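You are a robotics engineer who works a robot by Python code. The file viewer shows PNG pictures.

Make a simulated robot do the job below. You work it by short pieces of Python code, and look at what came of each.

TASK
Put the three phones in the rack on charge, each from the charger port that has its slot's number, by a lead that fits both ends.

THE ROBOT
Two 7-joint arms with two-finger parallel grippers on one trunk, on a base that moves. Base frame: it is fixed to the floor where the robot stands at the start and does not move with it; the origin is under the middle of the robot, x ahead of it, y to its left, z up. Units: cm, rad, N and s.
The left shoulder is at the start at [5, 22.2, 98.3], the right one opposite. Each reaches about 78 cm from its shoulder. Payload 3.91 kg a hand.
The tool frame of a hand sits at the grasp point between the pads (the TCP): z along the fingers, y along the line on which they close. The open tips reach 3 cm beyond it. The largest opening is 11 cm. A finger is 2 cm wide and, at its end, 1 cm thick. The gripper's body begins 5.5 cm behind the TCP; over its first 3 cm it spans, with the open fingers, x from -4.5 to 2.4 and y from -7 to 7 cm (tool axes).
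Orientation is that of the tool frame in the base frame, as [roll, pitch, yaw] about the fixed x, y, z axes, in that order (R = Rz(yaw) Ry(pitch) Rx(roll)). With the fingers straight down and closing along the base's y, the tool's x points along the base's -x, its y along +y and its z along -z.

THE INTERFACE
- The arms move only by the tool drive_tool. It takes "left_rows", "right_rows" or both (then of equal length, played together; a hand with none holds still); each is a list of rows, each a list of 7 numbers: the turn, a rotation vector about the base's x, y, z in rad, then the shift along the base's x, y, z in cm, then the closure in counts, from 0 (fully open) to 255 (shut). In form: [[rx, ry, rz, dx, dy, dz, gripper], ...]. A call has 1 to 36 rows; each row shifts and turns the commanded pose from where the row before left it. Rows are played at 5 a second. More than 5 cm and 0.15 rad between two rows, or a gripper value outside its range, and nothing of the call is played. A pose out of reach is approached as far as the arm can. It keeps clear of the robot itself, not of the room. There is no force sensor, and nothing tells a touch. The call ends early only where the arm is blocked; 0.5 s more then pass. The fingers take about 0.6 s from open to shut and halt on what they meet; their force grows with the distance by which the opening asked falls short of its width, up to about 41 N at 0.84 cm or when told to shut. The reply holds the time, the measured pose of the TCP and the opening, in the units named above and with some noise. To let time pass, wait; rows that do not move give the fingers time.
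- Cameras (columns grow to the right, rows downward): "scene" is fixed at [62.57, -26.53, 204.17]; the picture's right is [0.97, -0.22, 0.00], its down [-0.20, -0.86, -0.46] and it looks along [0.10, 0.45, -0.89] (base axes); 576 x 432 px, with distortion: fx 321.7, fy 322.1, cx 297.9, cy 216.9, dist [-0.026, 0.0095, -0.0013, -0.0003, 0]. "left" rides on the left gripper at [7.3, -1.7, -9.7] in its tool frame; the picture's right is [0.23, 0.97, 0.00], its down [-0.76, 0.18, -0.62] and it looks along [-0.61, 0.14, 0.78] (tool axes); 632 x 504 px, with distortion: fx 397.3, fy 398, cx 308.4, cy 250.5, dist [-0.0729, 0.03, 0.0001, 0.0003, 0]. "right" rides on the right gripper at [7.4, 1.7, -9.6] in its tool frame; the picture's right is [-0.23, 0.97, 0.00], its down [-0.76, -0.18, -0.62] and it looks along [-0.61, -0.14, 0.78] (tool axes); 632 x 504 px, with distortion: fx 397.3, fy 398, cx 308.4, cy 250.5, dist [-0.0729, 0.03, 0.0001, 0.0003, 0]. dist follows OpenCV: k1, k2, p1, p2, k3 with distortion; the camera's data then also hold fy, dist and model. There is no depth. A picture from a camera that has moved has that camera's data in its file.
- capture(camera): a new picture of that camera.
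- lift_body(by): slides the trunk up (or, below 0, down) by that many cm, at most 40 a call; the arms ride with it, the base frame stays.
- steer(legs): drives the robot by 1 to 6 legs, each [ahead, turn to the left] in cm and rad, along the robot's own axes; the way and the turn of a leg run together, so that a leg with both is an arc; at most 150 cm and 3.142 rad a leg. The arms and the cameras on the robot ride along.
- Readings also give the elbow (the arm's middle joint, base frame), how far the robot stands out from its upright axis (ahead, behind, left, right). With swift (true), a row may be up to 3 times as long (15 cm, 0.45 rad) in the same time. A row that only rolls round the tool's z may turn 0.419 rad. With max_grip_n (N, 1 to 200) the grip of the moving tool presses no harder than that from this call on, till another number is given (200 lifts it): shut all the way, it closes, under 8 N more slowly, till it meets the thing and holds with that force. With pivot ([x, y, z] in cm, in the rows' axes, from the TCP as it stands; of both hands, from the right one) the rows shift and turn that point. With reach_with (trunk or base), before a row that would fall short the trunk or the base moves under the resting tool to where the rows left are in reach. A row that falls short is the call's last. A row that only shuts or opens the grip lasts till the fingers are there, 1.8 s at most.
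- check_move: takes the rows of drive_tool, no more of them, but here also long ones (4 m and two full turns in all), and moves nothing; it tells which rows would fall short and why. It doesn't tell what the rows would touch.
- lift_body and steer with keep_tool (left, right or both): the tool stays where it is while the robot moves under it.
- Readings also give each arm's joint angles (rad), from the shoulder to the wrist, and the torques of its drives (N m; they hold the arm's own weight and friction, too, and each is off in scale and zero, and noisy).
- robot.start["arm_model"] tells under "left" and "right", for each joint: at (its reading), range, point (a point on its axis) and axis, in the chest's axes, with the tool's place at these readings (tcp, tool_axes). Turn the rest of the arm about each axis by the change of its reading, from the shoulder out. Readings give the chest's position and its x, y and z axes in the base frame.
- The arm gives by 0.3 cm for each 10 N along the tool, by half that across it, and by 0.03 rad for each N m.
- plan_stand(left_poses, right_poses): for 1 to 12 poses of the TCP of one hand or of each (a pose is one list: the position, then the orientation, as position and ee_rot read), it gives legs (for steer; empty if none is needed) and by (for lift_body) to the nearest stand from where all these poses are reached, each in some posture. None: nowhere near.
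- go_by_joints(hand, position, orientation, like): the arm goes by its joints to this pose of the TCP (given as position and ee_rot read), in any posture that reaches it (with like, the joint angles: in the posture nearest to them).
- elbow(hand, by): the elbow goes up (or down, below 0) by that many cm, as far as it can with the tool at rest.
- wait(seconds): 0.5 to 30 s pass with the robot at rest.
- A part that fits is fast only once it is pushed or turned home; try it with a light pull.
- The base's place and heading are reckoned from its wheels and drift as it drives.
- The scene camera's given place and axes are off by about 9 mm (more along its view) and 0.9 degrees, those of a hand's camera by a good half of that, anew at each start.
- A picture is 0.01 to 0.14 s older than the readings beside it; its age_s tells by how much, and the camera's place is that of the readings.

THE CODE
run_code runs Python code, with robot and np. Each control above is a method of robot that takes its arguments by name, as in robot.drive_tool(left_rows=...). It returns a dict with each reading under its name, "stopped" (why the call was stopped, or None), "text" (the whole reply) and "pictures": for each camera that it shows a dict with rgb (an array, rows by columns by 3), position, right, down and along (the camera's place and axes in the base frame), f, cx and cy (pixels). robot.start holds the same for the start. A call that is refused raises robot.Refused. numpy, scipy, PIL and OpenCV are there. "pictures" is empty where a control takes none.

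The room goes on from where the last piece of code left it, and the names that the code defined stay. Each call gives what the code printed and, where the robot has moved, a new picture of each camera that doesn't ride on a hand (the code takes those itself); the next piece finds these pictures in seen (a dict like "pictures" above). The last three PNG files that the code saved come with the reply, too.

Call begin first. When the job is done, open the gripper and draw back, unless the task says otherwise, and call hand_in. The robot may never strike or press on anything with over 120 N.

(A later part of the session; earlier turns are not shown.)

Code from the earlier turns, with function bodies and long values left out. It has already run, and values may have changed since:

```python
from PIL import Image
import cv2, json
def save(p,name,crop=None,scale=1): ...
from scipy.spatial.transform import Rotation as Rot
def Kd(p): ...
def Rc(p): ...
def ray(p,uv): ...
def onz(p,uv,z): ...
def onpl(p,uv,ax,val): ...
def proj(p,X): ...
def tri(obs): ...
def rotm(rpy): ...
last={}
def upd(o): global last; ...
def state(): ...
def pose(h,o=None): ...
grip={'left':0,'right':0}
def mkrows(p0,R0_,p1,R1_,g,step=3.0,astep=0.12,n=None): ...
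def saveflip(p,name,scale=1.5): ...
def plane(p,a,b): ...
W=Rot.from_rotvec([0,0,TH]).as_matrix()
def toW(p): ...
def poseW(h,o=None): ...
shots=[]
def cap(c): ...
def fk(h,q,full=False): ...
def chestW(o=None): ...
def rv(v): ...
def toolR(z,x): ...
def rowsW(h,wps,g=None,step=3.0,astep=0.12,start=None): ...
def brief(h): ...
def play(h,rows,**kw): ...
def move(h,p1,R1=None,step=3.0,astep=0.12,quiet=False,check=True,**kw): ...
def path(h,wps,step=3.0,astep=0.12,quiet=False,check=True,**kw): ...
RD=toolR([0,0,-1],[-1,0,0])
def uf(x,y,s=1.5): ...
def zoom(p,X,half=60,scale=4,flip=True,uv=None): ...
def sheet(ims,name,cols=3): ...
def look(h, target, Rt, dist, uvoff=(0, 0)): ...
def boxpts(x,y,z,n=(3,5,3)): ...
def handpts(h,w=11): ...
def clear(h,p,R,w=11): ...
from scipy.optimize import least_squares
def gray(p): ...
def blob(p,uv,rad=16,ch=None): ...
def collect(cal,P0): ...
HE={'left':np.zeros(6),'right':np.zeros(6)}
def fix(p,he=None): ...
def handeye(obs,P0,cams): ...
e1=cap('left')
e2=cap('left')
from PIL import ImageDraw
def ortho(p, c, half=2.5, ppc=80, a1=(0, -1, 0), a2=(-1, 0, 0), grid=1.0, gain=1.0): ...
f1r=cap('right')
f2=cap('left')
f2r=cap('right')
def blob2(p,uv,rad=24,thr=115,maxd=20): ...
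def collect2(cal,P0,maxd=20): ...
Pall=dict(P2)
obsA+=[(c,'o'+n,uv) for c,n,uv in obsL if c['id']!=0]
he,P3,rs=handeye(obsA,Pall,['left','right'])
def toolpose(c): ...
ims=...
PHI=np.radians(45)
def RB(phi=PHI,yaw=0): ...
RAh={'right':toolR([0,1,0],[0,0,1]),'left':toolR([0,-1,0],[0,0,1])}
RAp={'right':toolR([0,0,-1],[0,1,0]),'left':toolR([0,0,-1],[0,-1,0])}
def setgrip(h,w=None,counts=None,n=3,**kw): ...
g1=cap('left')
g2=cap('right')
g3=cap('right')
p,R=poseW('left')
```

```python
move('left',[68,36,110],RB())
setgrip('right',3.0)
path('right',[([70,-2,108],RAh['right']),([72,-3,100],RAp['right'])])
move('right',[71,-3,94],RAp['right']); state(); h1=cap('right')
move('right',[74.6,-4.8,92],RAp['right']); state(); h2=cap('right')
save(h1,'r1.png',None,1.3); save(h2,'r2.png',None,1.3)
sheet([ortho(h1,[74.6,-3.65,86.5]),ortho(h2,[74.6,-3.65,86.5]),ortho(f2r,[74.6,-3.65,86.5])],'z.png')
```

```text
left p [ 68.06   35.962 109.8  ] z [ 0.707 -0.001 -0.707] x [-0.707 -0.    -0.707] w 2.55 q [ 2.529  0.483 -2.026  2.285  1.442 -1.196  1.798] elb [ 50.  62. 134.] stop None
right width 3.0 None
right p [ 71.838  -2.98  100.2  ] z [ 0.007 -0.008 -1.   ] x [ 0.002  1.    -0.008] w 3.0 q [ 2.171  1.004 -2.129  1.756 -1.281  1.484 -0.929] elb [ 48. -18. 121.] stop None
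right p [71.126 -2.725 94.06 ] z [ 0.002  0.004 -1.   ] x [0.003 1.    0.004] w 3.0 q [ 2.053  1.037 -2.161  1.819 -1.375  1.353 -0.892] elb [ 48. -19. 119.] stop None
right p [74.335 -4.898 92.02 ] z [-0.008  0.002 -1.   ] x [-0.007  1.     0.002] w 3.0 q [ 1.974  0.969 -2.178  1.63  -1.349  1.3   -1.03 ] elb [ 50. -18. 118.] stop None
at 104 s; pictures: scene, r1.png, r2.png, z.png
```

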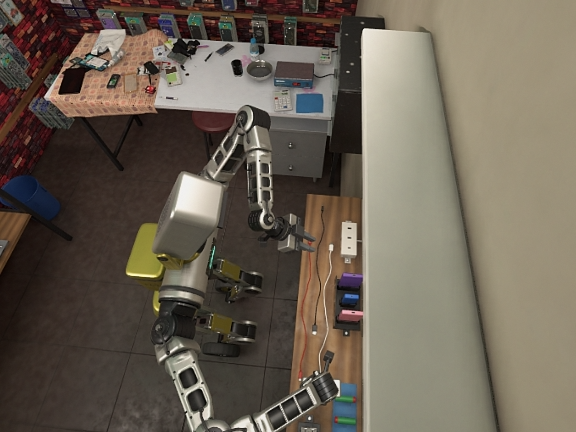

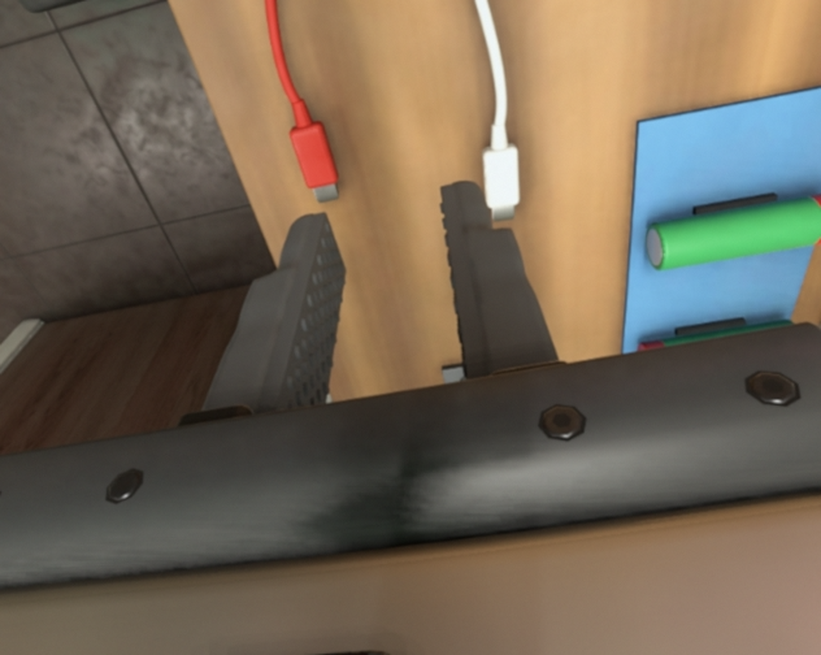

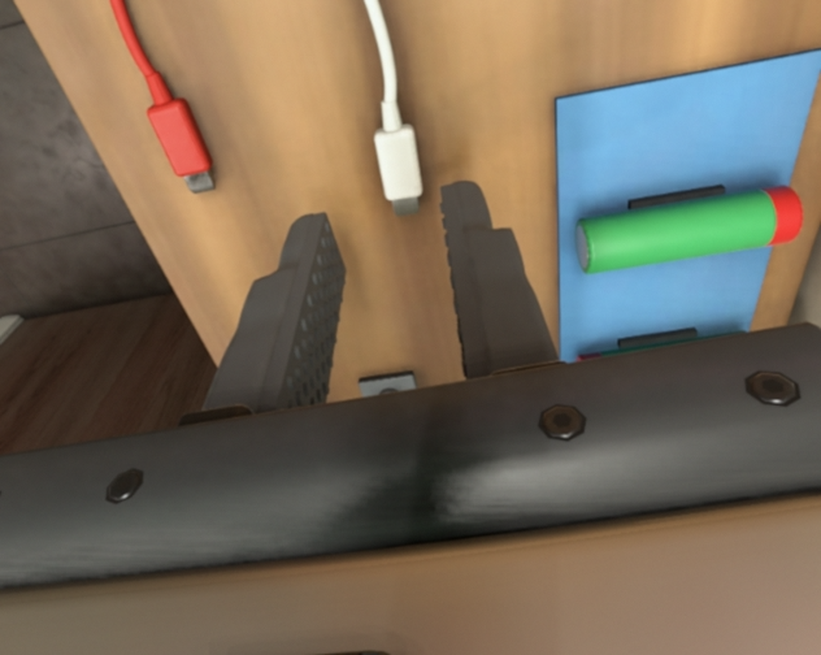

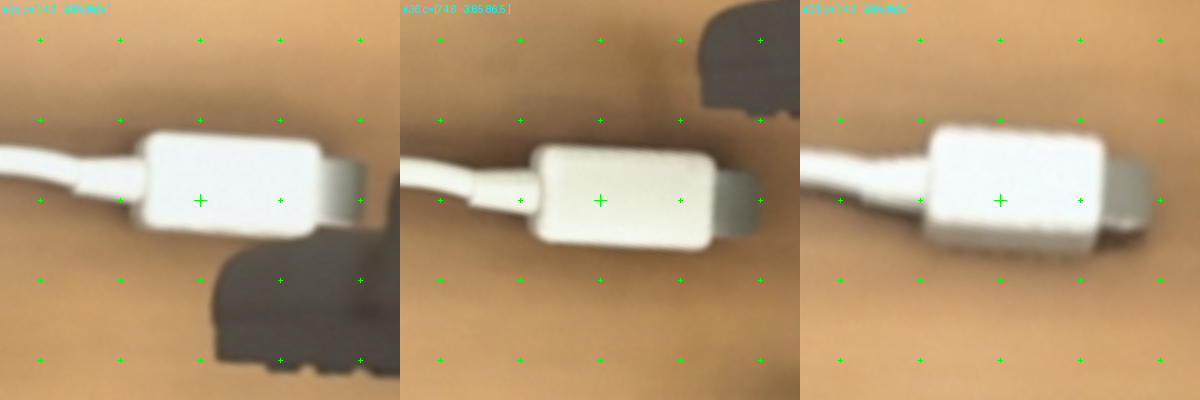

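```python
def nudge(h,d,r=(0,0,0),n=1,**kw):
    row=list(map(float,W@np.array(r,float)/n))+list(map(float,W@np.array(d,float)/n))+[grip[h]]
    o=upd(robot.drive_tool(**{h+'_rows':[row]*n},**kw))
    if o['stopped']: print('STOPPED',o['stopped'])
    return poseW(h)[0]
p0=poseW('right')[0]
for d in [(0,0,0)]*2+[(0.05,0,0)]*5+[(-0.05,0,0)]*5+[(0,0.05,0)]*4+[(0,-0.05,0)]*4+[(0,0,-0.1)]*4:
    p=nudge('right',d); print(d,p-p0,Rot.from_matrix(poseW('right')[1]@RAp['right'].T).as_rotvec(),np.array(last['right_joint torques']),last['time_s'])
```

```text
(0, 0, 0) [-0.01  -0.003  0.01 ] [0.002 0.005 0.007] [13.51 -2.71  4.95 -0.92  0.04 -0.15  0.18] 104.1
(0, 0, 0) [-0.01  -0.003  0.01 ] [0.002 0.005 0.007] [13.33 -2.93  4.99 -0.94  0.05 -0.15  0.18] 104.4
(0.05, 0, 0) [-0.01  -0.003  0.01 ] [0.002 0.005 0.007] [13.33 -3.18  5.03 -0.99  0.04 -0.16  0.17] 104.7
(0.05, 0, 0) [0.209 0.036 0.08 ] [0.002 0.005 0.007] [12.92 -3.6   5.09 -1.17  0.09 -0.1   0.15] 105.1
(0.05, 0, 0) [ 0.136  0.002 -0.12 ] [0.002 0.005 0.007] [13.31 -3.32  4.98 -0.65  0.04 -0.13  0.22] 105.8
(0.05, 0, 0) [ 0.452 -0.033 -0.07 ] [0.002 0.005 0.007] [12.91 -3.56  5.13 -1.19  0.1  -0.17  0.13] 106.3
(0.05, 0, 0) [ 0.452 -0.033 -0.08 ] [0.002 0.005 0.007] [13.27 -3.4   4.88 -0.97  0.02 -0.18  0.19] 106.6
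(-0.05, 0, 0) [ 0.452 -0.033 -0.09 ] [0.002 0.005 0.007] [13.42 -3.15  4.92 -0.83  0.03 -0.15  0.19] 106.9
(-0.05, 0, 0) [ 0.264 -0.136 -0.04 ] [0.002 0.005 0.007] [13.9  -2.72  4.79 -0.7  -0.01 -0.15  0.2 ] 107.5
(-0.05, 0, 0) [ 0.267 -0.145 -0.04 ] [0.002 0.005 0.007] [13.59 -3.15  4.99 -1.12  0.04 -0.14  0.18] 107.8
(-0.05, 0, 0) [ 0.183 -0.015 -0.05 ] [0.002 0.005 0.007] [13.82 -2.68  4.88 -0.69 -0.02 -0.14  0.21] 108.3
(-0.05, 0, 0) [ 0.174 -0.018 -0.05 ] [0.002 0.005 0.007] [13.45 -3.18  4.94 -1.07  0.06 -0.15  0.17] 108.6
(0, 0.05, 0) [ 0.174 -0.018 -0.05 ] [0.002 0.005 0.007] [13.38 -3.34  4.98 -0.95  0.04 -0.16  0.18] 108.9
(0, 0.05, 0) [0.105 0.065 0.02 ] [0.002 0.005 0.007] [13.12 -3.57  5.11 -0.83  0.02 -0.18  0.22] 109.3
(0, 0.05, 0) [ 0.099  0.053 -0.2  ] [0.002 0.005 0.007] [13.   -3.61  5.07 -0.84  0.01 -0.18  0.2 ] 109.8
(0, 0.05, 0) [ 0.096  0.062 -0.21 ] [0.002 0.005 0.007] [13.29 -3.28  4.91 -0.95  0.04 -0.16  0.18] 110.1
(0, -0.05, 0) [ 0.086  0.059 -0.21 ] [0.002 0.005 0.007] [13.4  -2.93  5.   -0.97  0.05 -0.16  0.18] 110.4
(0, -0.05, 0) [ 0.257  0.083 -0.13 ] [0.002 0.005 0.007] [12.93 -3.63  5.04 -1.11  0.11 -0.12  0.16] 110.8
(0, -0.05, 0) [ 0.097 -0.105 -0.04 ] [0.002 0.005 0.007] [13.88 -2.71  4.78 -0.65  0.01 -0.11  0.14] 111.3
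(0, -0.05, 0) [ 0.094 -0.096 -0.04 ] [0.002 0.005 0.007] [13.57 -3.06  4.95 -1.02  0.04 -0.15  0.18] 111.6
(0, 0, -0.1) [ 0.13   0.021 -0.27 ] [0.002 0.005 0.007] [12.95 -3.4   4.77 -0.98  0.   -0.22  0.2 ] 112.0
(0, 0, -0.1) [ 0.224 -0.044 -0.21 ] [0.002 0.005 0.007] [13.   -3.52  4.91 -0.98  0.   -0.22  0.18] 112.4
(0, 0, -0.1) [ 0.056 -0.108 -0.34 ] [0.002 0.005 0.007] [13.06 -3.4   4.87 -1.04  0.   -0.22  0.18] 112.9
(0, 0, -0.1) [ 0.092  0.04  -0.46 ] [0.002 0.005 0.007] [13.15 -3.55  4.92 -1.03 -0.01 -0.25  0.19] 113.4
at 113 s; pictures: scene
```

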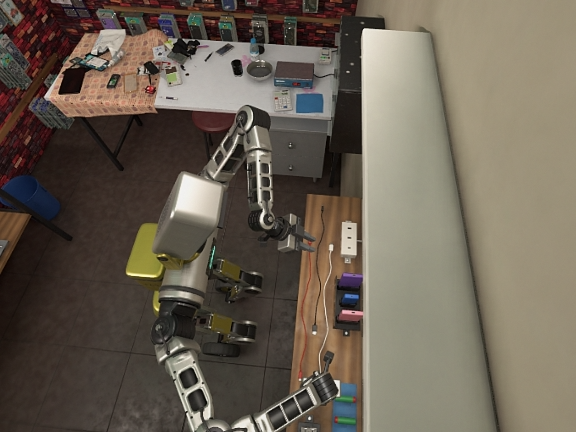

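```python
def fkW(h,o=None):
    o=o or last
    p,Rt=fk(h,o[h+'_joint angles']); c,Rch=chestW(o); return Rch@p+c,Rch@Rt
def shift_between(a,b,uv,half=40):
    x,y=int(uv[0]),int(uv[1]); A=gray(a)[y-half:y+half,x-half:x+half].astype(np.float32); B=gray(b)[y-half:y+half,x-half:x+half].astype(np.float32)
    M=np.eye(2,3,dtype=np.float32); _,M=cv2.findTransformECC(A,B,M,cv2.MOTION_TRANSLATION,(3,100,1e-5),None,1); return M[:,2]
state(); ref=cap('right'); p0=poseW('right')[0]; f0=fkW('right')[0]; X=np.array([74.7,-3.0,86.8]); uv0=proj(fix(ref),X); print(uv0)
for d in [(0.05,0,0)]*5+[(-0.05,0,0)]*5:
    p=nudge('right',d); c=cap('right')
    print(d,'read',p-p0,'fk',fkW('right')[0]-f0,'cam',c['position']-ref['position'],'pred px',proj(fix(c),X)-uv0,'seen px',shift_between(ref,c,uv0,30),last['right_ee_rot'],np.array(last['right_joint angles']),last['chest position'])
```

```text
[297.083 109.258]
(0.05, 0, 0) read [ 0.226 -0.18  -0.1  ] fk [ 0.073 -0.07  -0.006] cam [ 0.132 -0.115  0.13 ] pred px [-4.592 -2.534] seen px [-3.447 -1.912] [-3.137, -0.002, 1.267] [ 1.962  0.969 -2.176  1.623 -1.354  1.292 -1.033] [35.4, 18.2, 112.24]
(0.05, 0, 0) read [ 0.223 -0.17  -0.1  ] fk [ 0.073 -0.07  -0.006] cam [ 0.129 -0.106  0.13 ] pred px [-4.43  -2.299] seen px [-3.352 -1.637] [-3.137, -0.002, 1.267] [ 1.962  0.969 -2.176  1.623 -1.354  1.292 -1.033] [35.4, 18.2, 112.24]
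(0.05, 0, 0) read [ 0.238 -0.186 -0.04 ] fk [ 0.194 -0.059 -0.013] cam [ 0.204 -0.176  0.25 ] pred px [-6.541 -4.723] seen px [-6.154 -0.898] [-3.137, -0.002, 1.267] [ 1.96   0.965 -2.175  1.618 -1.354  1.292 -1.035] [35.4, 18.2, 112.24]
(0.05, 0, 0) read [ 0.362 -0.146 -0.18 ] fk [ 0.323 -0.041  0.   ] cam [ 0.305 -0.133  0.08 ] pred px [-8.939 -1.686] seen px [-9.233 -0.002] [-3.137, -0.002, 1.267] [ 1.958  0.962 -2.173  1.613 -1.353  1.292 -1.037] [35.41, 18.2, 112.24]
(0.05, 0, 0) read [ 0.35 -0.14 -0.18] fk [ 0.315 -0.043  0.005] cam [ 0.293 -0.126  0.07 ] pred px [-8.561 -1.487] seen px [-8.943  0.205] [-3.137, -0.002, 1.267] [ 1.958  0.962 -2.173  1.613 -1.353  1.292 -1.037] [35.4, 18.2, 112.24]
(-0.05, 0, 0) read [ 0.295 -0.168 -0.01 ] fk [ 0.187 -0.062 -0.008] cam [ 0.239 -0.091  0.16 ] pred px [-7.845 -1.113] seen px [-5.83  -0.424] [-3.137, -0.002, 1.267] [ 1.96   0.965 -2.175  1.618 -1.354  1.292 -1.035] [35.39, 18.2, 112.24]
(-0.05, 0, 0) read [ 0.242 -0.164 -0.02 ] fk [ 0.096 -0.051 -0.04 ] cam [ 0.192 -0.043  0.1  ] pred px [-5.27  -0.326] seen px [-4.439 -0.417] [-3.137, -0.002, 1.267] [ 1.96   0.967 -2.175  1.621 -1.354  1.293 -1.033] [35.4, 18.2, 112.24]
(-0.05, 0, 0) read [0.196 0.011 0.07 ] fk [0.111 0.051 0.005] cam [ 0.199  0.001 -0.03 ] pred px [-5.603  2.626] seen px [-3.558  1.381] [-3.137, -0.002, 1.267] [ 1.96   0.967 -2.173  1.623 -1.354  1.292 -1.03 ] [35.4, 18.2, 112.24]
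(-0.05, 0, 0) read [ 0.143 -0.217  0.06 ] fk [ 0.046 -0.069  0.006] cam [ 0.204 -0.145  0.17 ] pred px [-6.81  -3.511] seen px [-1.812 -1.345] [-3.137, -0.002, 1.267] [ 1.962  0.97  -2.175  1.625 -1.356  1.293 -1.03 ] [35.4, 18.2, 112.24]
(-0.05, 0, 0) read [ 0.08  -0.248 -0.06 ] fk [-0.087 -0.093 -0.037] cam [ 0.024 -0.108 -0.02 ] pred px [-1.76  -2.441] seen px [ 0.823 -2.595] [-3.137, -0.002, 1.267] [ 1.962  0.974 -2.175  1.63  -1.358  1.293 -1.028] [35.39, 18.2, 112.24]
at 119 s; pictures: scene
```

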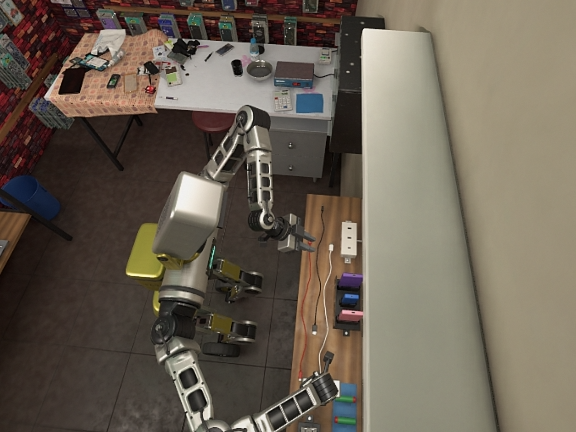

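```python
for h in('left','right'):
    seenq=set();E=[]
    for c in shots:
        o=c['o']; key=tuple(np.round(o[h+'_joint angles'],1))
        if key in seenq: continue
        seenq.add(key)
        p,R=poseW(h,o); pf,Rf=fkW(h,o); e=np.r_[p-pf,Rot.from_matrix(R@Rf.T).as_rotvec()]; E.append(e)
        print(h,c['id'],p.round(0),e)
    E=np.array(E); print(h,'mean',E.mean(0),'std',E.std(0))
```

```text
left 0 [ 60.  50. 120.] [-0.173  0.002  0.011 -0.     0.    -0.001]
left 2 [ 76.  48. 104.] [-0.054 -0.082  0.002  0.002 -0.    -0.002]
left 3 [81. 48. 97.] [-0.006  0.029 -0.044  0.001 -0.002  0.001]
left 10 [ 78.  45. 101.] [ 0.014  0.021  0.061 -0.    -0.001  0.   ]
left 11 [ 78.  49. 101.] [-0.031 -0.005  0.053  0.001  0.002  0.001]
left 12 [77. 47. 99.] [-0.012 -0.003  0.171  0.001 -0.001 -0.001]
left 13 [ 78.  43. 100.] [-0.141  0.029 -0.046  0.002  0.002  0.001]
left 14 [ 78.  51. 101.] [ 0.093  0.064 -0.033  0.001 -0.    -0.001]
left 15 [ 78.  46. 101.] [-0.061 -0.098  0.128 -0.002  0.    -0.001]
left 16 [ 72.  52. 103.] [ 0.079  0.05   0.189 -0.002 -0.    -0.001]
left 17 [66. 47. 93.] [-0.2    0.072  0.074  0.001 -0.     0.   ]
left 18 [ 79.  27. 109.] [-0.023  0.115 -0.018 -0.001  0.001 -0.001]
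left 20 [ 79.  23. 108.] [-0.03  -0.021 -0.044  0.001 -0.     0.001]
left 22 [ 77.  27. 109.] [ 0.011  0.097  0.019  0.001 -0.001  0.   ]
left 23 [ 76.  26. 108.] [ 0.032 -0.028 -0.034  0.001  0.001  0.001]
left 24 [ 77.  38. 109.] [-0.045  0.12  -0.126 -0.     0.001  0.003]
left 25 [ 66.  58. 110.] [-0.054  0.086  0.014  0.001 -0.001 -0.003]
left 32 [ 68.  30. 112.] [-0.054  0.012  0.078 -0.    -0.     0.002]
left 34 [ 73.  30. 108.] [-0.005  0.101 -0.016 -0.001  0.001  0.002]
left 35 [ 68.  36. 110.] [ 0.025  0.05  -0.039  0.    -0.001 -0.   ]
left mean [-0.032  0.031  0.02   0.    -0.     0.   ] std [0.072 0.059 0.077 0.001 0.001 0.001]
right 0 [ 63.  10. 120.] [-0.009  0.039 -0.032  0.001  0.     0.001]
right 11 [ 63.  10. 134.] [-0.113  0.022 -0.009 -0.     0.    -0.001]
right 18 [ 66.  -2. 112.] [-0.033  0.057 -0.078 -0.002  0.001  0.   ]
right 21 [69. -3. 94.] [ 0.111  0.065 -0.089  0.001 -0.002  0.002]
right 25 [ 78.  22. 109.] [ 0.079  0.043  0.088 -0.     0.001  0.001]
right 26 [ 77.  20. 110.] [-0.039  0.093 -0.014  0.003  0.001 -0.001]
right 27 [ 77.  24. 110.] [ 0.077  0.138  0.036  0.001 -0.001 -0.002]
right 28 [ 76.  22. 108.] [ 0.042 -0.08  -0.004  0.     0.     0.002]
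right 29 [ 78.  20. 109.] [-0.063 -0.08   0.125  0.001 -0.002 -0.002]
right 30 [ 78.  26. 109.] [ 0.04  -0.055  0.039 -0.001  0.002 -0.001]
right 31 [ 77.  33. 110.] [ 0.032 -0.1   -0.088 -0.001  0.002 -0.001]
right 32 [ 72.   5. 108.] [-0.002 -0.009  0.053  0.002 -0.002  0.003]
right 34 [ 66.   2. 120.] [-0.13  -0.062 -0.039  0.001 -0.002  0.001]
right 35 [71. -3. 94.] [ 0.074  0.145 -0.058  0.    -0.    -0.   ]
right 36 [74. -5. 92.] [-0.097 -0.021  0.048  0.     0.    -0.001]
right mean [-0.002  0.013 -0.001  0.     0.     0.   ] std [0.073 0.076 0.063 0.001 0.001 0.001]
at 119 s; pictures: none, as the robot has not moved
```

```python
poseW_read=poseW
def poseW(h,o=None):
    p,R=fkW(h,o); u,_,vt=np.linalg.svd(R); return p,u@vt
NOM={}
for h in('left','right'):
    ts=[];Rs=[]
    for c in shots:
        if c['cam']==h:
            p,R=poseW(h,c['o']); ts.append(R.T@(c['position']-p)); Rs.append(R.T@Rc(c))
    NOM[h]=(np.mean(ts,0),Rot.from_matrix(np.array(Rs)).mean().as_matrix()); print(h,NOM[h])
def fix(p,he=None):
    if p.get('fixed'): return p
    h=p['cam']; he=HE[h] if he is None else he
    if 'tp' not in p: p['tp']=poseW(h,p['o'])
    tp,tR=p['tp']; R=tR@NOM[h][1]; q=dict(p)
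    q['position']=tp+tR@NOM[h][0]+R@he[:3]; q['right'],q['down'],q['along']=(R@rv(he[3:])).T; q['fixed']=True
    return q
he,P3,rs=handeye(obsA,Pall,['left','right']); print(he,P3,np.sqrt((rs**2).mean()))
for (c,n,uv),r_ in zip(obsA,rs): print(c['cam'][0],c['id'],n,r_.round(1),end='; ')
```

```text
left (array([ 7.371, -1.633, -9.756]), array([[ 0.228, -0.761, -0.607],
       [ 0.974,  0.178,  0.142],
       [-0.   , -0.623,  0.782]]))
right (array([ 7.416,  1.772, -9.641]), array([[-0.227, -0.762, -0.607],
       [ 0.974, -0.177, -0.141],
       [-0.   , -0.623,  0.782]]))
{'left': array([ 0.196, -0.208,  0.526, -0.009, -0.013,  0.006]), 'right': array([ 0.47 ,  0.66 ,  0.222, -0.004, -0.011, -0.   ])} {'p1': array([84.923, 51.891, 89.194]), 'p2': array([84.775, 47.653, 89.305]), 'p3': array([84.641, 43.431, 89.379]), 'pu': array([ 84.154,  28.726, 101.818]), 'bl': array([83.992, 22.718, 97.875]), 'pk': array([ 83.799,  16.772, 101.098]), 'op1': array([84.728, 51.966, 89.494]), 'op2': array([84.611, 47.763, 89.531]), 'op3': array([84.492, 43.566, 89.58 ]), 'od1': array([81.741, 51.975, 87.934]), 'od2': array([81.629, 47.819, 87.926]), 'od3': array([81.499, 43.602, 87.985])} 0.7653902442576638
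l 18 p2 [-0.3 -0.3]; l 18 p3 [-0.3 -0.3]; l 18 pu [-0.7 -0.6]; l 18 bl [-0.8 -1. ]; l 20 p3 [-0.4  0.3]; l 20 pu [-0.6  0.9]; l 20 bl [-0.6  0.4]; l 20 pk [-0.8  0.1]; l 16 p1 [0.1 1. ]; l 16 p2 [0.1 1.4]; l 16 p3 [0.1 1.6]; l 22 p3 [ 0.8 -0.2]; l 22 pu [0.5 0.5]; l 22 bl [ 0.9 -0. ]; l 23 pu [0.9 0.6]; l 23 bl [0.4 0.4]; l 23 pk [0.  0.4]; l 24 p1 [ 0.3 -0.9]; l 24 p2 [ 0.5 -0.8]; l 24 p3 [ 0.4 -0.6]; l 24 pu [ 0.3 -0.8]; r 25 pu [0.1 1.3]; r 25 bl [0.5 0.8]; r 25 pk [0.6 0.6]; r 26 pu [ 2.4 -0.3]; r 26 bl [ 2.5 -0.5]; r 26 pk [ 2.9 -0.4]; r 27 bl [2.7 0.6]; r 27 pk [ 2.6 -0.1]; r 28 pu [-0.4 -0.5]; r 28 bl [-0.7 -0.3]; r 28 pk [-0.7 -0. ]; r 29 p1 [ 0.  -0.1]; r 29 p2 [ 0.2 -0.1]; r 29 p3 [ 0.2 -0.2]; r 29 pu [-0.1  0.2]; r 29 bl [-0.4  0. ]; r 29 pk [-1.  -0.1]; r 30 pu [-0.7  0.3]; r 30 bl [-0.4 -0.3]; r 30 pk [-0.3 -0.5]; r 31 p1 [-1.   0.3]; r 31 p2 [-0.6  0.1]; r 31 p3 [-0.6  0.2]; r 31 pu [-0.4 -0.4]; l 2 op1 [ 0.2 -0.8]; l 2 op2 [ 0.3 -0.9]; l 2 op3 [ 0.3 -1. ]; l 2 od1 [ 0.3 -0.6]; l 2 od2 [ 0.3 -0.6]; l 2 od3 [ 0.2 -0.8]; l 3 op1 [ 0.  -0.9]; l 3 op2 [ 0.4 -0.8]; l 3 op3 [ 0.9 -0.7]; l 3 od1 [-0.1 -1. ]; l 3 od2 [ 0.4 -0.7]; l 3 od3 [ 0.6 -0.5]; l 10 op1 [-0.4  0. ]; l 10 op2 [-0.5 -0. ]; l 10 op3 [-0.6 -0. ]; l 10 od1 [-0.3  0.1]; l 10 od2 [-0.5  0.1]; l 10 od3 [-0.6  0. ]; l 11 op1 [ 0.4 -0.1]; l 11 op2 [0.2 0.2]; l 11 op3 [-0.   0.3]; l 11 od1 [ 0.4 -0.1]; l 11 od2 [0.1 0.1]; l 11 od3 [-0.3  0.3]; l 12 op1 [0.3 0.5]; l 12 op2 [0.2 0.7]; l 12 op3 [0.1 1. ]; l 13 op1 [0.4 0.5]; l 13 op2 [0.2 0.5]; l 13 op3 [0.1 0.3]; l 13 od1 [0.8 0.7]; l 13 od2 [0.5 0.6]; l 13 od3 [0.1 0.2]; l 14 op1 [-0.1  0.4]; l 14 op2 [0.1 0.4]; l 14 op3 [0.2 0.4]; l 14 od1 [-0.1  0.6]; l 14 od2 [0.  0.6]; l 14 od3 [-0.2  0.6]; l 15 op1 [-2.  -0.1]; l 15 op2 [-2.3 -0.4]; l 15 op3 [-2.7 -0.5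]; l 15 od1 [-1.8 -0.1]; l 15 od2 [-2.  -0.4];
at 119 s; pictures: none, as the robot has not moved
```

```python
def zg(p,uv,half=25,scale=8,marks=(),gamma=1.0,tick=10):
    # unflipped zoom with pixel ticks
    x0,y0=int(round(uv[0]))-half,int(round(uv[1]))-half
    A=np.asarray(p['rgb']).astype(np.uint8)
    if gamma!=1: A=(255*(A/255.)**(1/gamma)).astype(np.uint8)
    im=Image.fromarray(A).crop((x0,y0,x0+2*half,y0+2*half)).resize((2*half*scale,)*2,Image.BICUBIC); D=ImageDraw.Draw(im)
    for x in range(x0,x0+2*half):
        if x%tick==0: X=(x-x0+.5)*scale; D.line([X,0,X,6],fill=(0,255,255)); D.text((X+2,6),str(x),fill=(0,255,255))
    for y in range(y0,y0+2*half):
        if y%tick==0: Y=(y-y0+.5)*scale; D.line([0,Y,6,Y],fill=(0,255,255)); D.text((8,Y-5),str(y),fill=(0,255,255))
    for m in marks:
        X,Y=(m[0]-x0+.5)*scale,(m[1]-y0+.5)*scale; D.ellipse([X-2,Y-2,X+2,Y+2],fill=(0,255,0))
    return im
def fingermarks(c,h=None,dl=0.2):
    h=h or c['cam']; p,R=poseW(h,c['o']); w=c['o'][h+'_gripper_width']/2+dl
    return [proj(fix(c),p+R@np.array([x,y,3])) for y in(w,-w) for x in (1,-1)]
ims=[]
HE.update(he)
for c in (f2,g1,f2r,h2):
    m=fingermarks(c)
    ims+=[zg(c,(m[0]+m[1])/2,35,5,m,1.5),zg(c,(m[2]+m[3])/2,35,5,m,1.5)]
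sheet(ims,'z.png',4)
```

```text
at 119 s; pictures: z.png
```

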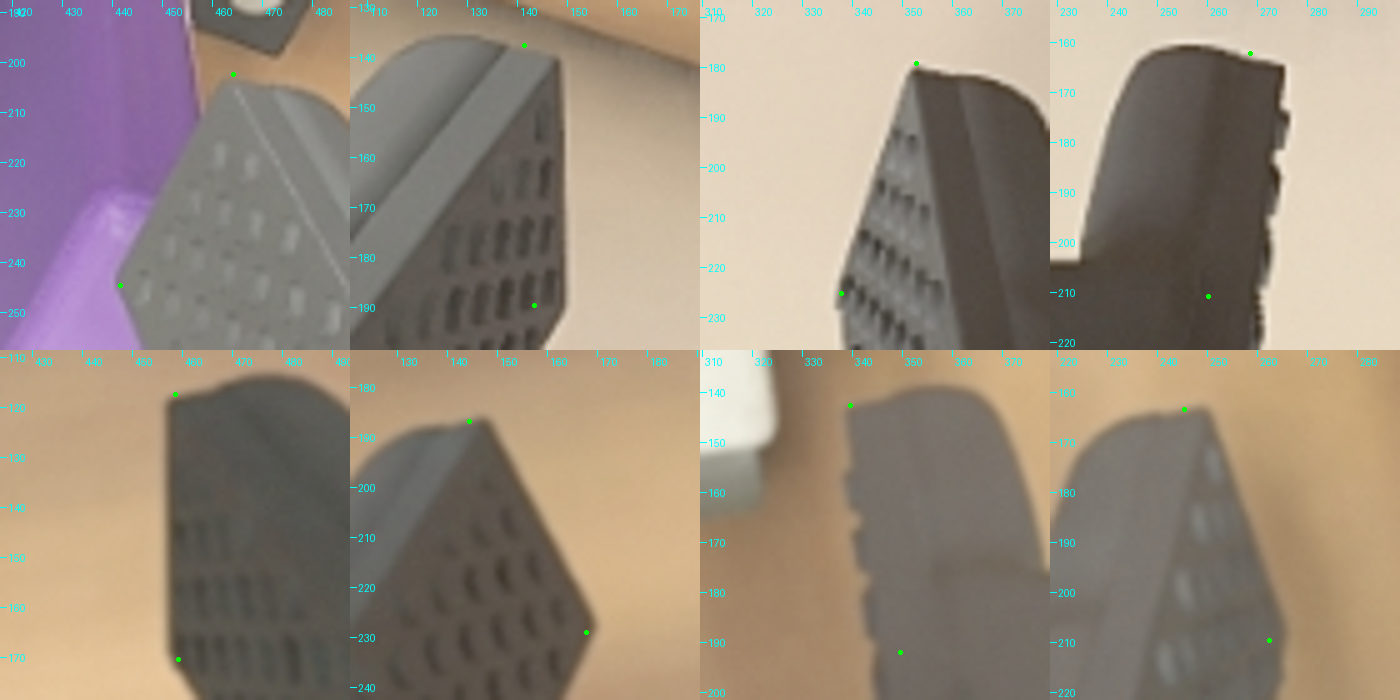

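```python
FO=[(f2,1,1,(463.8,203.5)),(f2,-1,1,(441,244)),(f2,1,-1,(148.5,140)),(f2,-1,-1,(149.5,190)),(g1,1,1,(352,180)),(g1,-1,1,(336.7,227)),(g1,1,-1,(275.5,164.7)),
(f2r,1,1,(456.7,118.5)),(f2r,-1,1,(457,170)),(f2r,1,-1,(148,186)),(f2r,-1,-1,(170,227.5)),(h2,1,1,(337.7,143)),(h2,1,-1,(258,163)),(h2,-1,-1,(273.5,208))]
def handeye2(obs,P0):
    names=list(P0); cams=['left','right']
    def unpack(x): return {h:x[6*i:6*i+6] for i,h in enumerate(cams)},x[12:15],dict(zip(names,x[15:].reshape(-1,3)))
    def res(x):
        he,g,P=unpack(x); r=[]; cache={}
        for c,n,uv in obs:
            if c['id'] not in cache: cache[c['id']]=fix(c,he[c['cam']])
            r+=list((proj(cache[c['id']],P[n])-uv)*0.6)
        for c,sx,sy,uv in FO:
            h=c['cam']; q=fix(c,he[h]); p,R=c['tp']
            r+=list(1.5*(proj(q,p+R@np.array([sx*g[0],sy*(c['o'][h+'_gripper_width']/2+g[1]),g[2]]))-uv))
        r+=list((g-np.array([1,0.05,3]))/np.array([0.05,0.1,0.05]))
        return np.array(r)
    x0=np.concatenate([HE[h] for h in cams]+[[1,.08,3]]+[np.array(P0[n],float) for n in names])
    s=least_squares(res,x0,loss='soft_l1',f_scale=1.0,x_scale='jac'); he,g,P=unpack(s.x)
    r=res(s.x); return he,g,P,r[:2*len(obs)].reshape(-1,2)/0.6,r[2*len(obs):-3].reshape(-1,2)/1.5
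he,g,P3,rs,rf=handeye2(obsA,P3); print(he,g,P3,np.sqrt((rs**2).mean()),rf.round(1).tolist())
HE.update(he)
state(); h3=cap('right')
sheet([ortho(c,[74.7,-3.85,86.7]) for c in (h1,h2,f2r,h3)],'z.png',4)
```

```text
{'left': array([-0.003, -0.267,  0.572, -0.011, -0.006,  0.006]), 'right': array([ 0.32 ,  0.697,  0.302, -0.002, -0.005, -0.   ])} [0.97  0.048 2.978] {'p1': array([84.869, 51.889, 89.291]), 'p2': array([84.738, 47.668, 89.363]), 'p3': array([84.623, 43.46 , 89.4  ]), 'pu': array([ 84.184,  28.684, 101.787]), 'bl': array([83.994, 22.69 , 97.891]), 'pk': array([ 83.794,  16.762, 101.112]), 'op1': array([84.721, 51.923, 89.505]), 'op2': array([84.609, 47.727, 89.539]), 'op3': array([84.497, 43.543, 89.58 ]), 'od1': array([81.741, 51.929, 87.943]), 'od2': array([81.635, 47.782, 87.934]), 'od3': array([81.52 , 43.572, 87.98 ])} 0.7916640727054534 [[-0.5, -0.1], [-0.0, 0.4], [-0.3, -0.2], [-0.1, 0.5], [-0.3, 0.1], [0.2, -2.1], [0.5, 0.1], [0.2, -0.1], [0.5, 0.1], [0.7, -0.0], [1.2, 0.0], [-0.1, 0.6], [-6.7, -0.5], [-6.2, -0.2]]
at 119 s; pictures: scene, z.png
```

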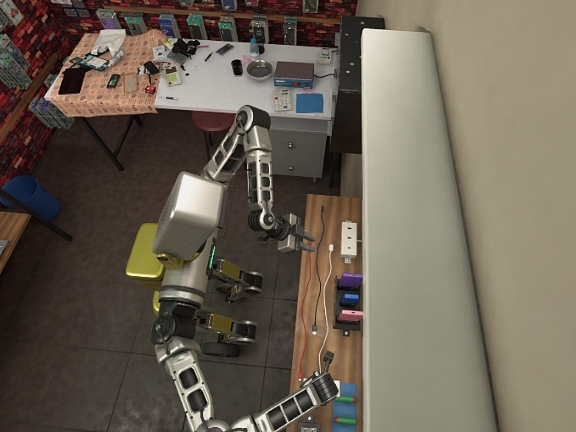

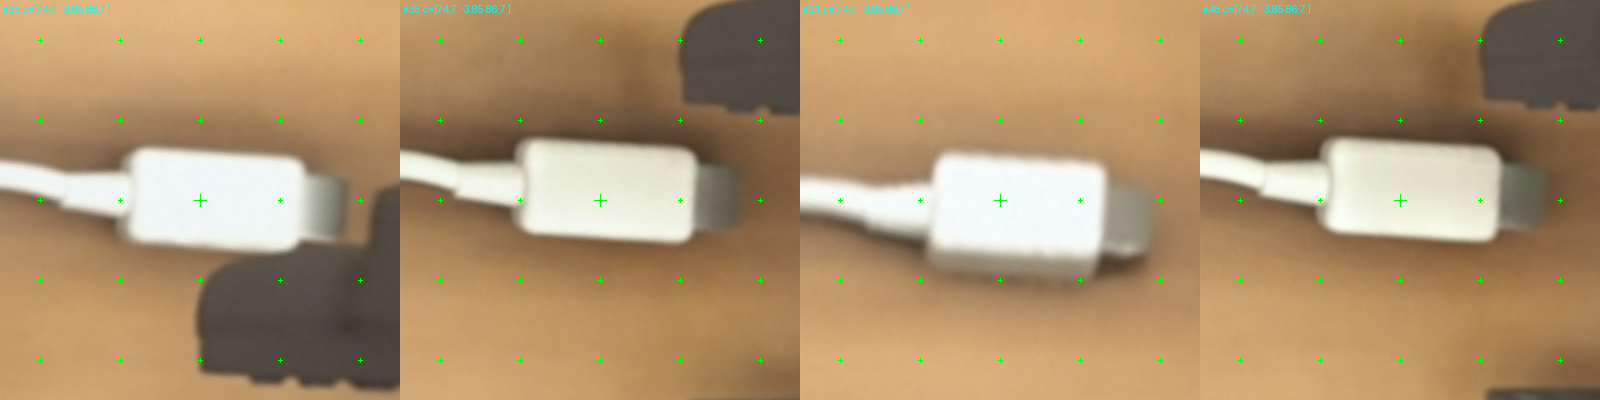

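```python
def goto(h,p1,R1=None,tol=0.08,atol=0.006,it=2,step=3.0,quiet=False,**kw):
    if R1 is None: R1=poseW(h)[1]
    if not move(h,p1,R1,step=step,quiet=True,**kw): brief(h); return False
    for i in range(it):
        p,R=poseW(h); e=np.array(p1)-p; r=Rot.from_matrix(R1@R.T).as_rotvec()
        if np.linalg.norm(e)<tol and np.linalg.norm(r)<atol: break
        nudge(h,e*0.7,r*0.7)
    if not quiet: brief(h)
    return True
Rp=rv([0,0,-0.06])@RAp['right']
goto('right',[74.72,-5.3,89.7],Rp,step=1.0); state(); h4=cap('right')
save(h4,'r.png',(150,60,480,330),3)
sheet([ortho(h4,[74.8,-4.0,86.55])],'z.png')
for i in range(8):
    p=nudge('right',(0,0,-0.1)); print(p,np.array(last['right_joint torques']))
```

```text
right p [74.661 -5.275 89.542] z [-0.007  0.002 -1.   ] x [0.054 0.999 0.001] w 3.0 q [ 1.916  0.962 -2.182  1.607 -1.372  1.251 -0.976] elb [ 51. -18. 117.] stop None
[74.655 -5.265 89.5  ] [13.27 -3.28  4.92 -1.05 -0.02 -0.23  0.19]
[74.591 -5.297 89.507] [14.07 -2.32  4.77 -0.62 -0.01 -0.17  0.21]
[74.571 -5.286 89.269] [13.26 -3.28  4.79 -0.98  0.01 -0.22  0.2 ]
[74.572 -5.288 89.269] [13.7  -3.24  4.93 -0.8   0.05 -0.15  0.19]
[74.587 -5.28  89.078] [13.23 -3.1   4.76 -0.88  0.   -0.21  0.2 ]
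[74.619 -5.26  89.078] [13.67 -2.8   4.93 -0.76  0.05 -0.15  0.18]
[74.605 -5.232 88.999] [12.84 -3.07  4.59 -1.01 -0.03 -0.24  0.2 ]
[74.619 -5.267 89.029] [11.3  -2.7   4.05 -0.61 -0.04 -0.47  0.22]
at 125 s; pictures: scene, r.png, z.png
```

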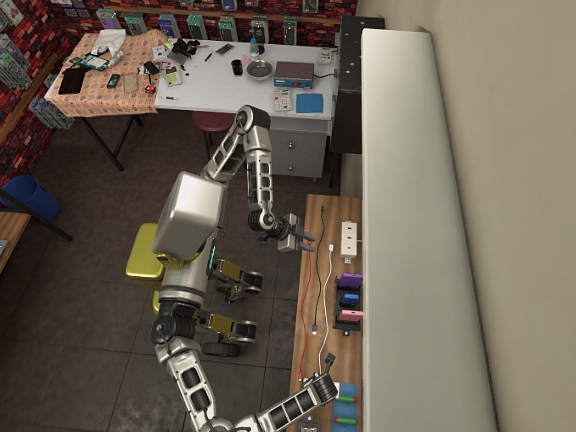

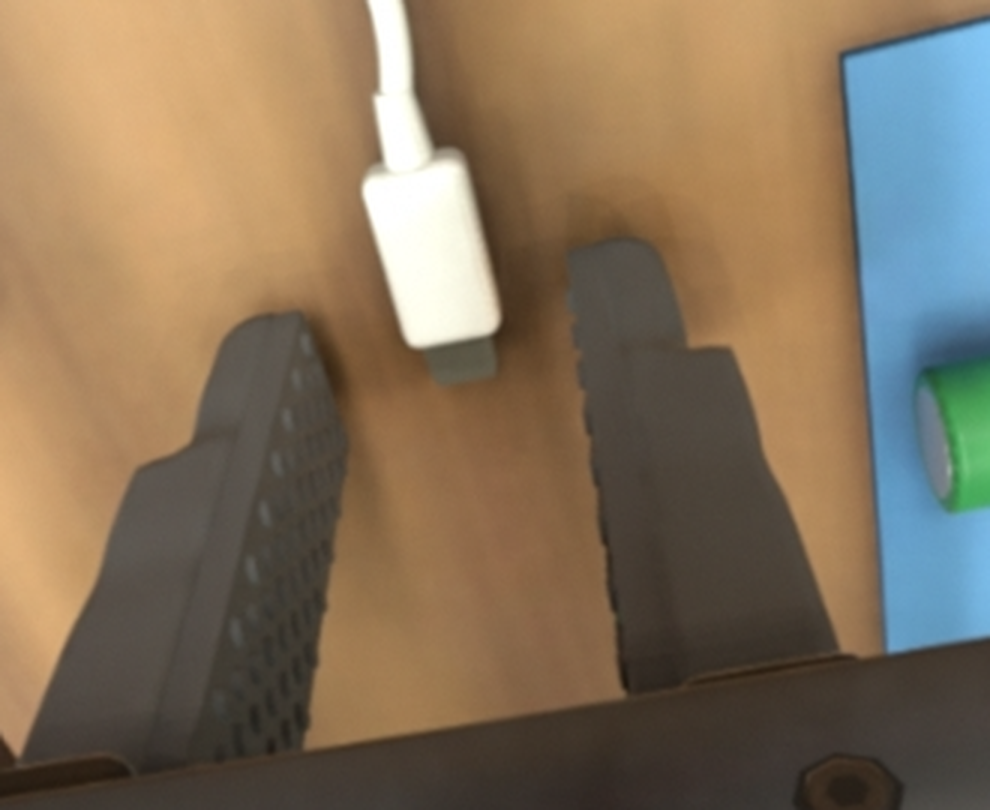

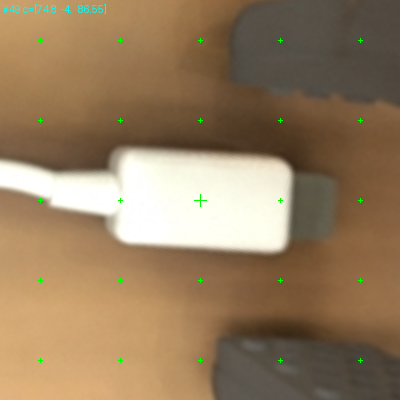

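```python
p=nudge('right',(0.1,0.0,0.3)); print(p)
setgrip('right',counts=255,n=6,max_grip_n=15)
h5=cap('right')
goto('right',poseW('right')[0]+np.array([0,1,4]),step=1.0,it=0); state(); h6=cap('right')
sheet([zg(h5,(300,180),70,4),zg(h6,(300,180),70,4)],'z.png')
```

```text
[74.67  -5.252 89.179]
right width 1.14 None
right p [74.711 -4.277 93.158] z [-0.004  0.002 -1.   ] x [0.054 0.999 0.002] w 0.02 q [ 1.976  0.96  -2.14   1.628 -1.346  1.335 -0.953] elb [ 50. -18. 119.] stop None
at 130 s; pictures: scene, z.png
```

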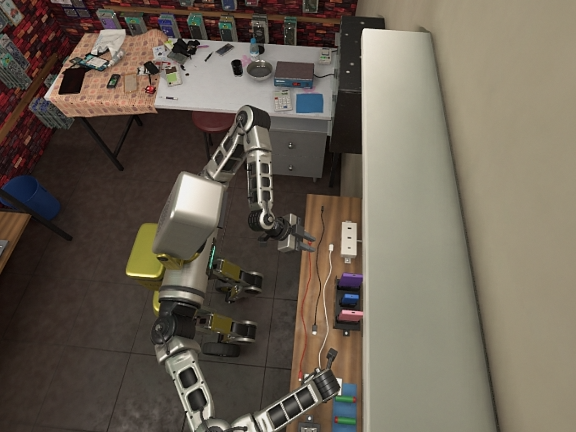

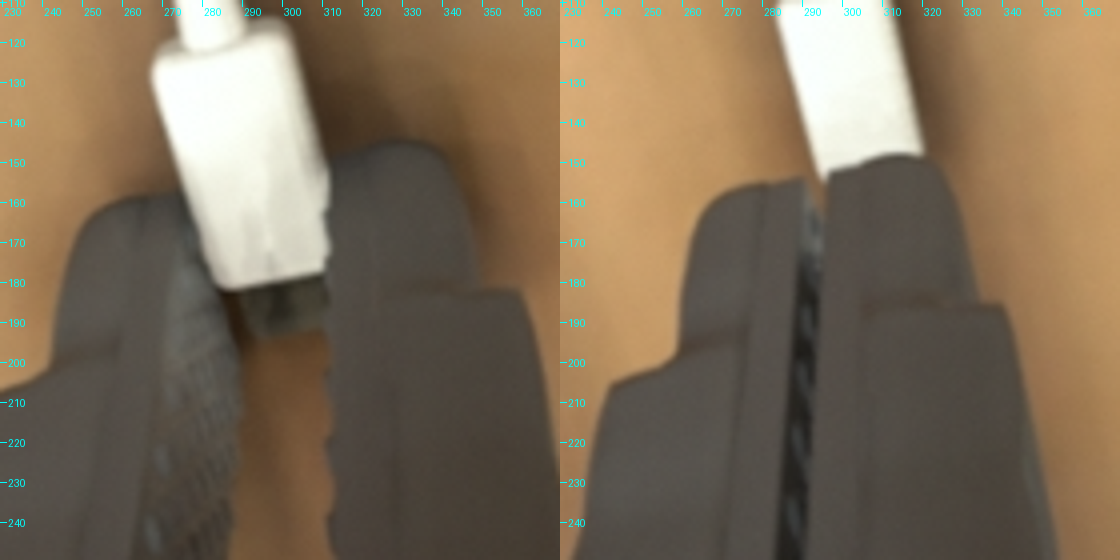

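```python
setgrip('right',3.0)
state(); h7=cap('right'); save(h7,'r.png',None,1.3)
sheet([ortho(h5,[74.8,-4.0,86.65]),ortho(h7,[74.8,-4.0,86.65])],'z.png')
```

```text
right width 3.01 None
at 131 s; pictures: scene, r.png, z.png
```

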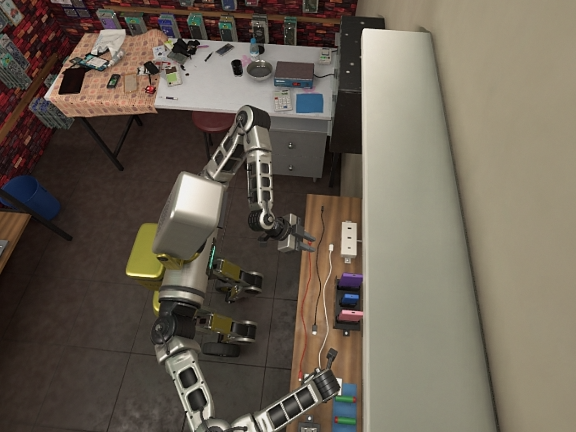

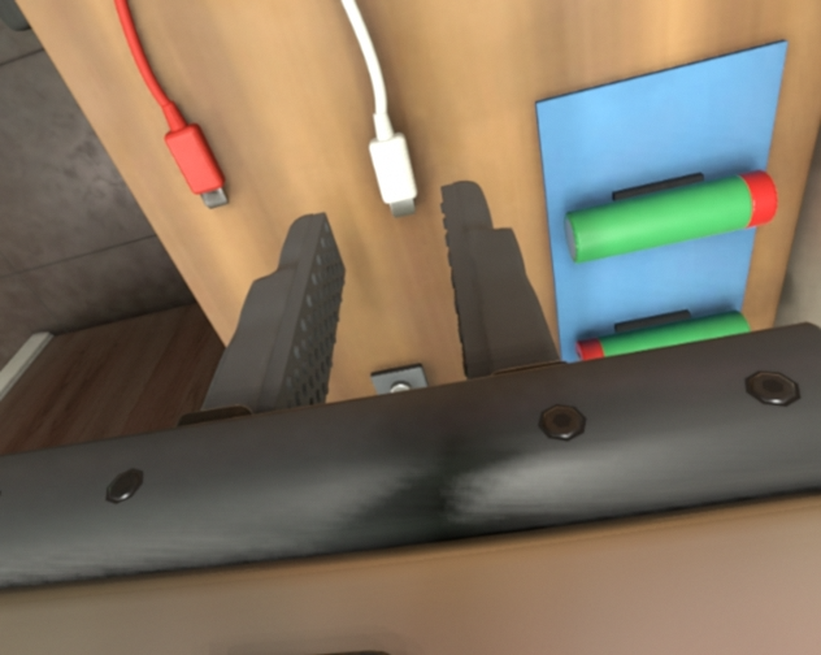

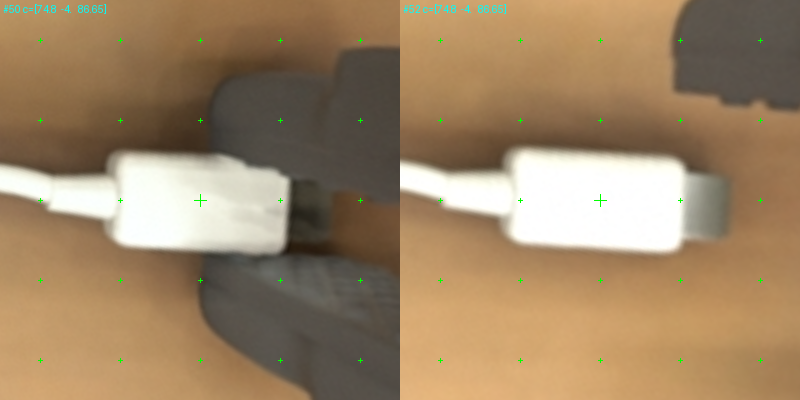

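```python
Rp=rv([0,0,-0.04])@RAp['right']
goto('right',[74.74,-5.0,89.5],Rp,step=1.0)
for i in range(6):
    p=nudge('right',(0,0,-0.1)); print(p,np.array(last['right_joint torques']))
    if p[2]<89.07: break
setgrip('right',counts=255,n=8,max_grip_n=25)
print(poseW('right')[0],np.array(last['right_joint torques']))
ims=[zg(cap('right'),(300,170),60,3)]
for i in range(5):
    p=nudge('right',(0,0,0.2)); print(p,last['right_gripper_width'],np.array(last['right_joint torques'])); ims.append(zg(cap('right'),(300,170),60,3))
sheet(ims,'z.png')
```

```text
right p [74.794 -4.977 89.521] z [-0.004  0.002 -1.   ] x [0.043 0.999 0.002] w 3.01 q [ 1.895  0.962 -2.152  1.607 -1.386  1.26  -0.977] elb [ 50. -18. 117.] stop None
[74.827 -4.957 89.521] [13.54 -2.15  4.95 -0.67  0.05 -0.17  0.16]
[74.839 -4.978 89.479] [13.29 -3.14  4.87 -1.    0.   -0.23  0.19]
[74.68  -5.    89.306] [13.24 -2.07  4.83 -0.59 -0.02 -0.24  0.21]
[74.686 -5.01  89.222] [13.3  -3.01  4.85 -1.03 -0.02 -0.22  0.19]
[74.688 -4.98  89.138] [13.16 -3.13  4.87 -0.97  0.01 -0.22  0.17]
[74.722 -4.975 89.034] [12.64 -2.82  4.75 -0.71 -0.04 -0.34  0.23]
right width 1.11 None
[74.751 -4.951 89.018] [13.54 -2.58  4.97 -0.76  0.02 -0.14  0.18]
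[74.704 -4.947 89.143] 1.11 [13.05 -2.3   4.99 -0.78 -0.01 -0.25  0.19]
[74.708 -5.013 89.404] 1.11 [13.36 -2.16  4.94 -0.69 -0.01 -0.24  0.2 ]
[74.677 -4.986 89.553] 1.11 [14.   -2.12  5.2  -0.57  0.11 -0.05  0.16]
[74.707 -5.063 89.772] 1.11 [13.22 -2.53  4.95 -0.8   0.01 -0.22  0.19]
[74.795 -4.949 90.021] 1.11 [13.55 -2.13  4.84 -0.55 -0.04 -0.23  0.22]
at 143 s; pictures: scene, z.png
```

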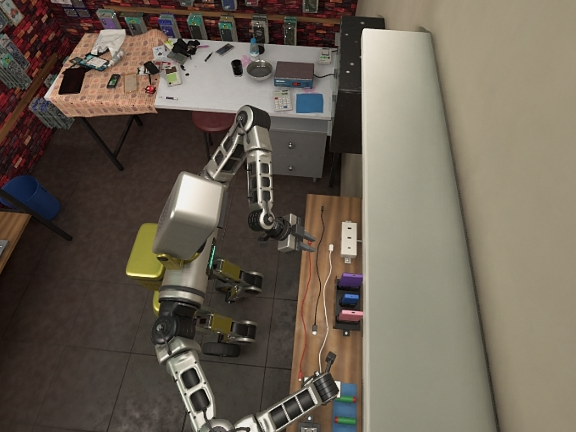

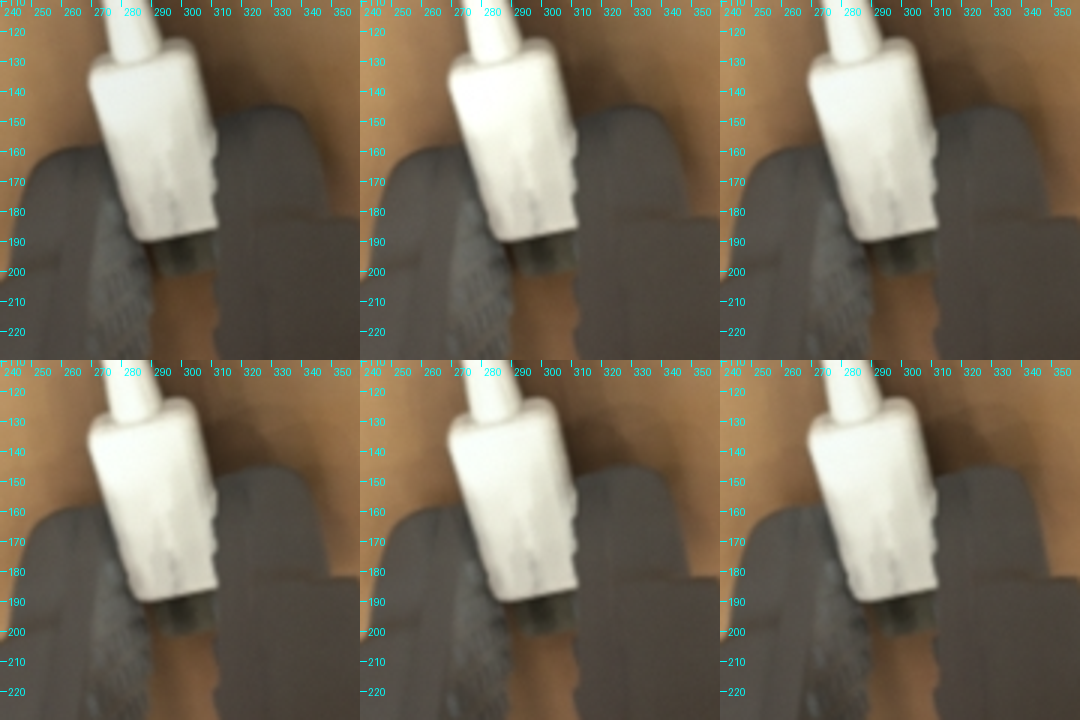

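```python
goto('right',[74.7,-4,94],Rp,step=0.7,it=0)
ims=[zg(cap('right'),(300,170),60,3)]
if last['right_gripper_width']>1:
    goto('right',[74.5,0,100],rv([0.6,0,0])@RAp['right'],step=1.0,it=0); ims.append(zg(cap('right'),(300,170),60,3))
if last['right_gripper_width']>1:
    goto('right',[74.0,4,103],RAh['right'],step=1.0,it=0); c=cap('right'); ims.append(zg(c,(300,170),60,3)); save(c,'r.png',None,1.3)
sheet(ims,'z.png')
```

```text
right p [74.436 -3.856 93.855] z [ 0.001 -0.001 -1.   ] x [ 0.041  0.999 -0.001] w 1.11 q [ 1.998  0.96  -2.14   1.644 -1.342  1.347 -0.951] elb [ 50. -18. 119.] stop None
right p [ 74.516  -0.103 100.06 ] z [-0.003  0.566 -0.825] x [0.002 0.825 0.566] w 1.1 q [ 1.895  1.098 -1.902  1.52  -0.852  1.332 -1.265] elb [ 47. -20. 116.] stop None
right p [ 74.123   4.076 103.125] z [-0.002  1.     0.004] x [-0.004 -0.004  1.   ] w 1.1 q [ 1.442  1.141 -1.688  1.412  0.051  1.316 -1.824] elb [ 47. -20. 110.] stop None
at 149 s; pictures: scene, r.png, z.png
```

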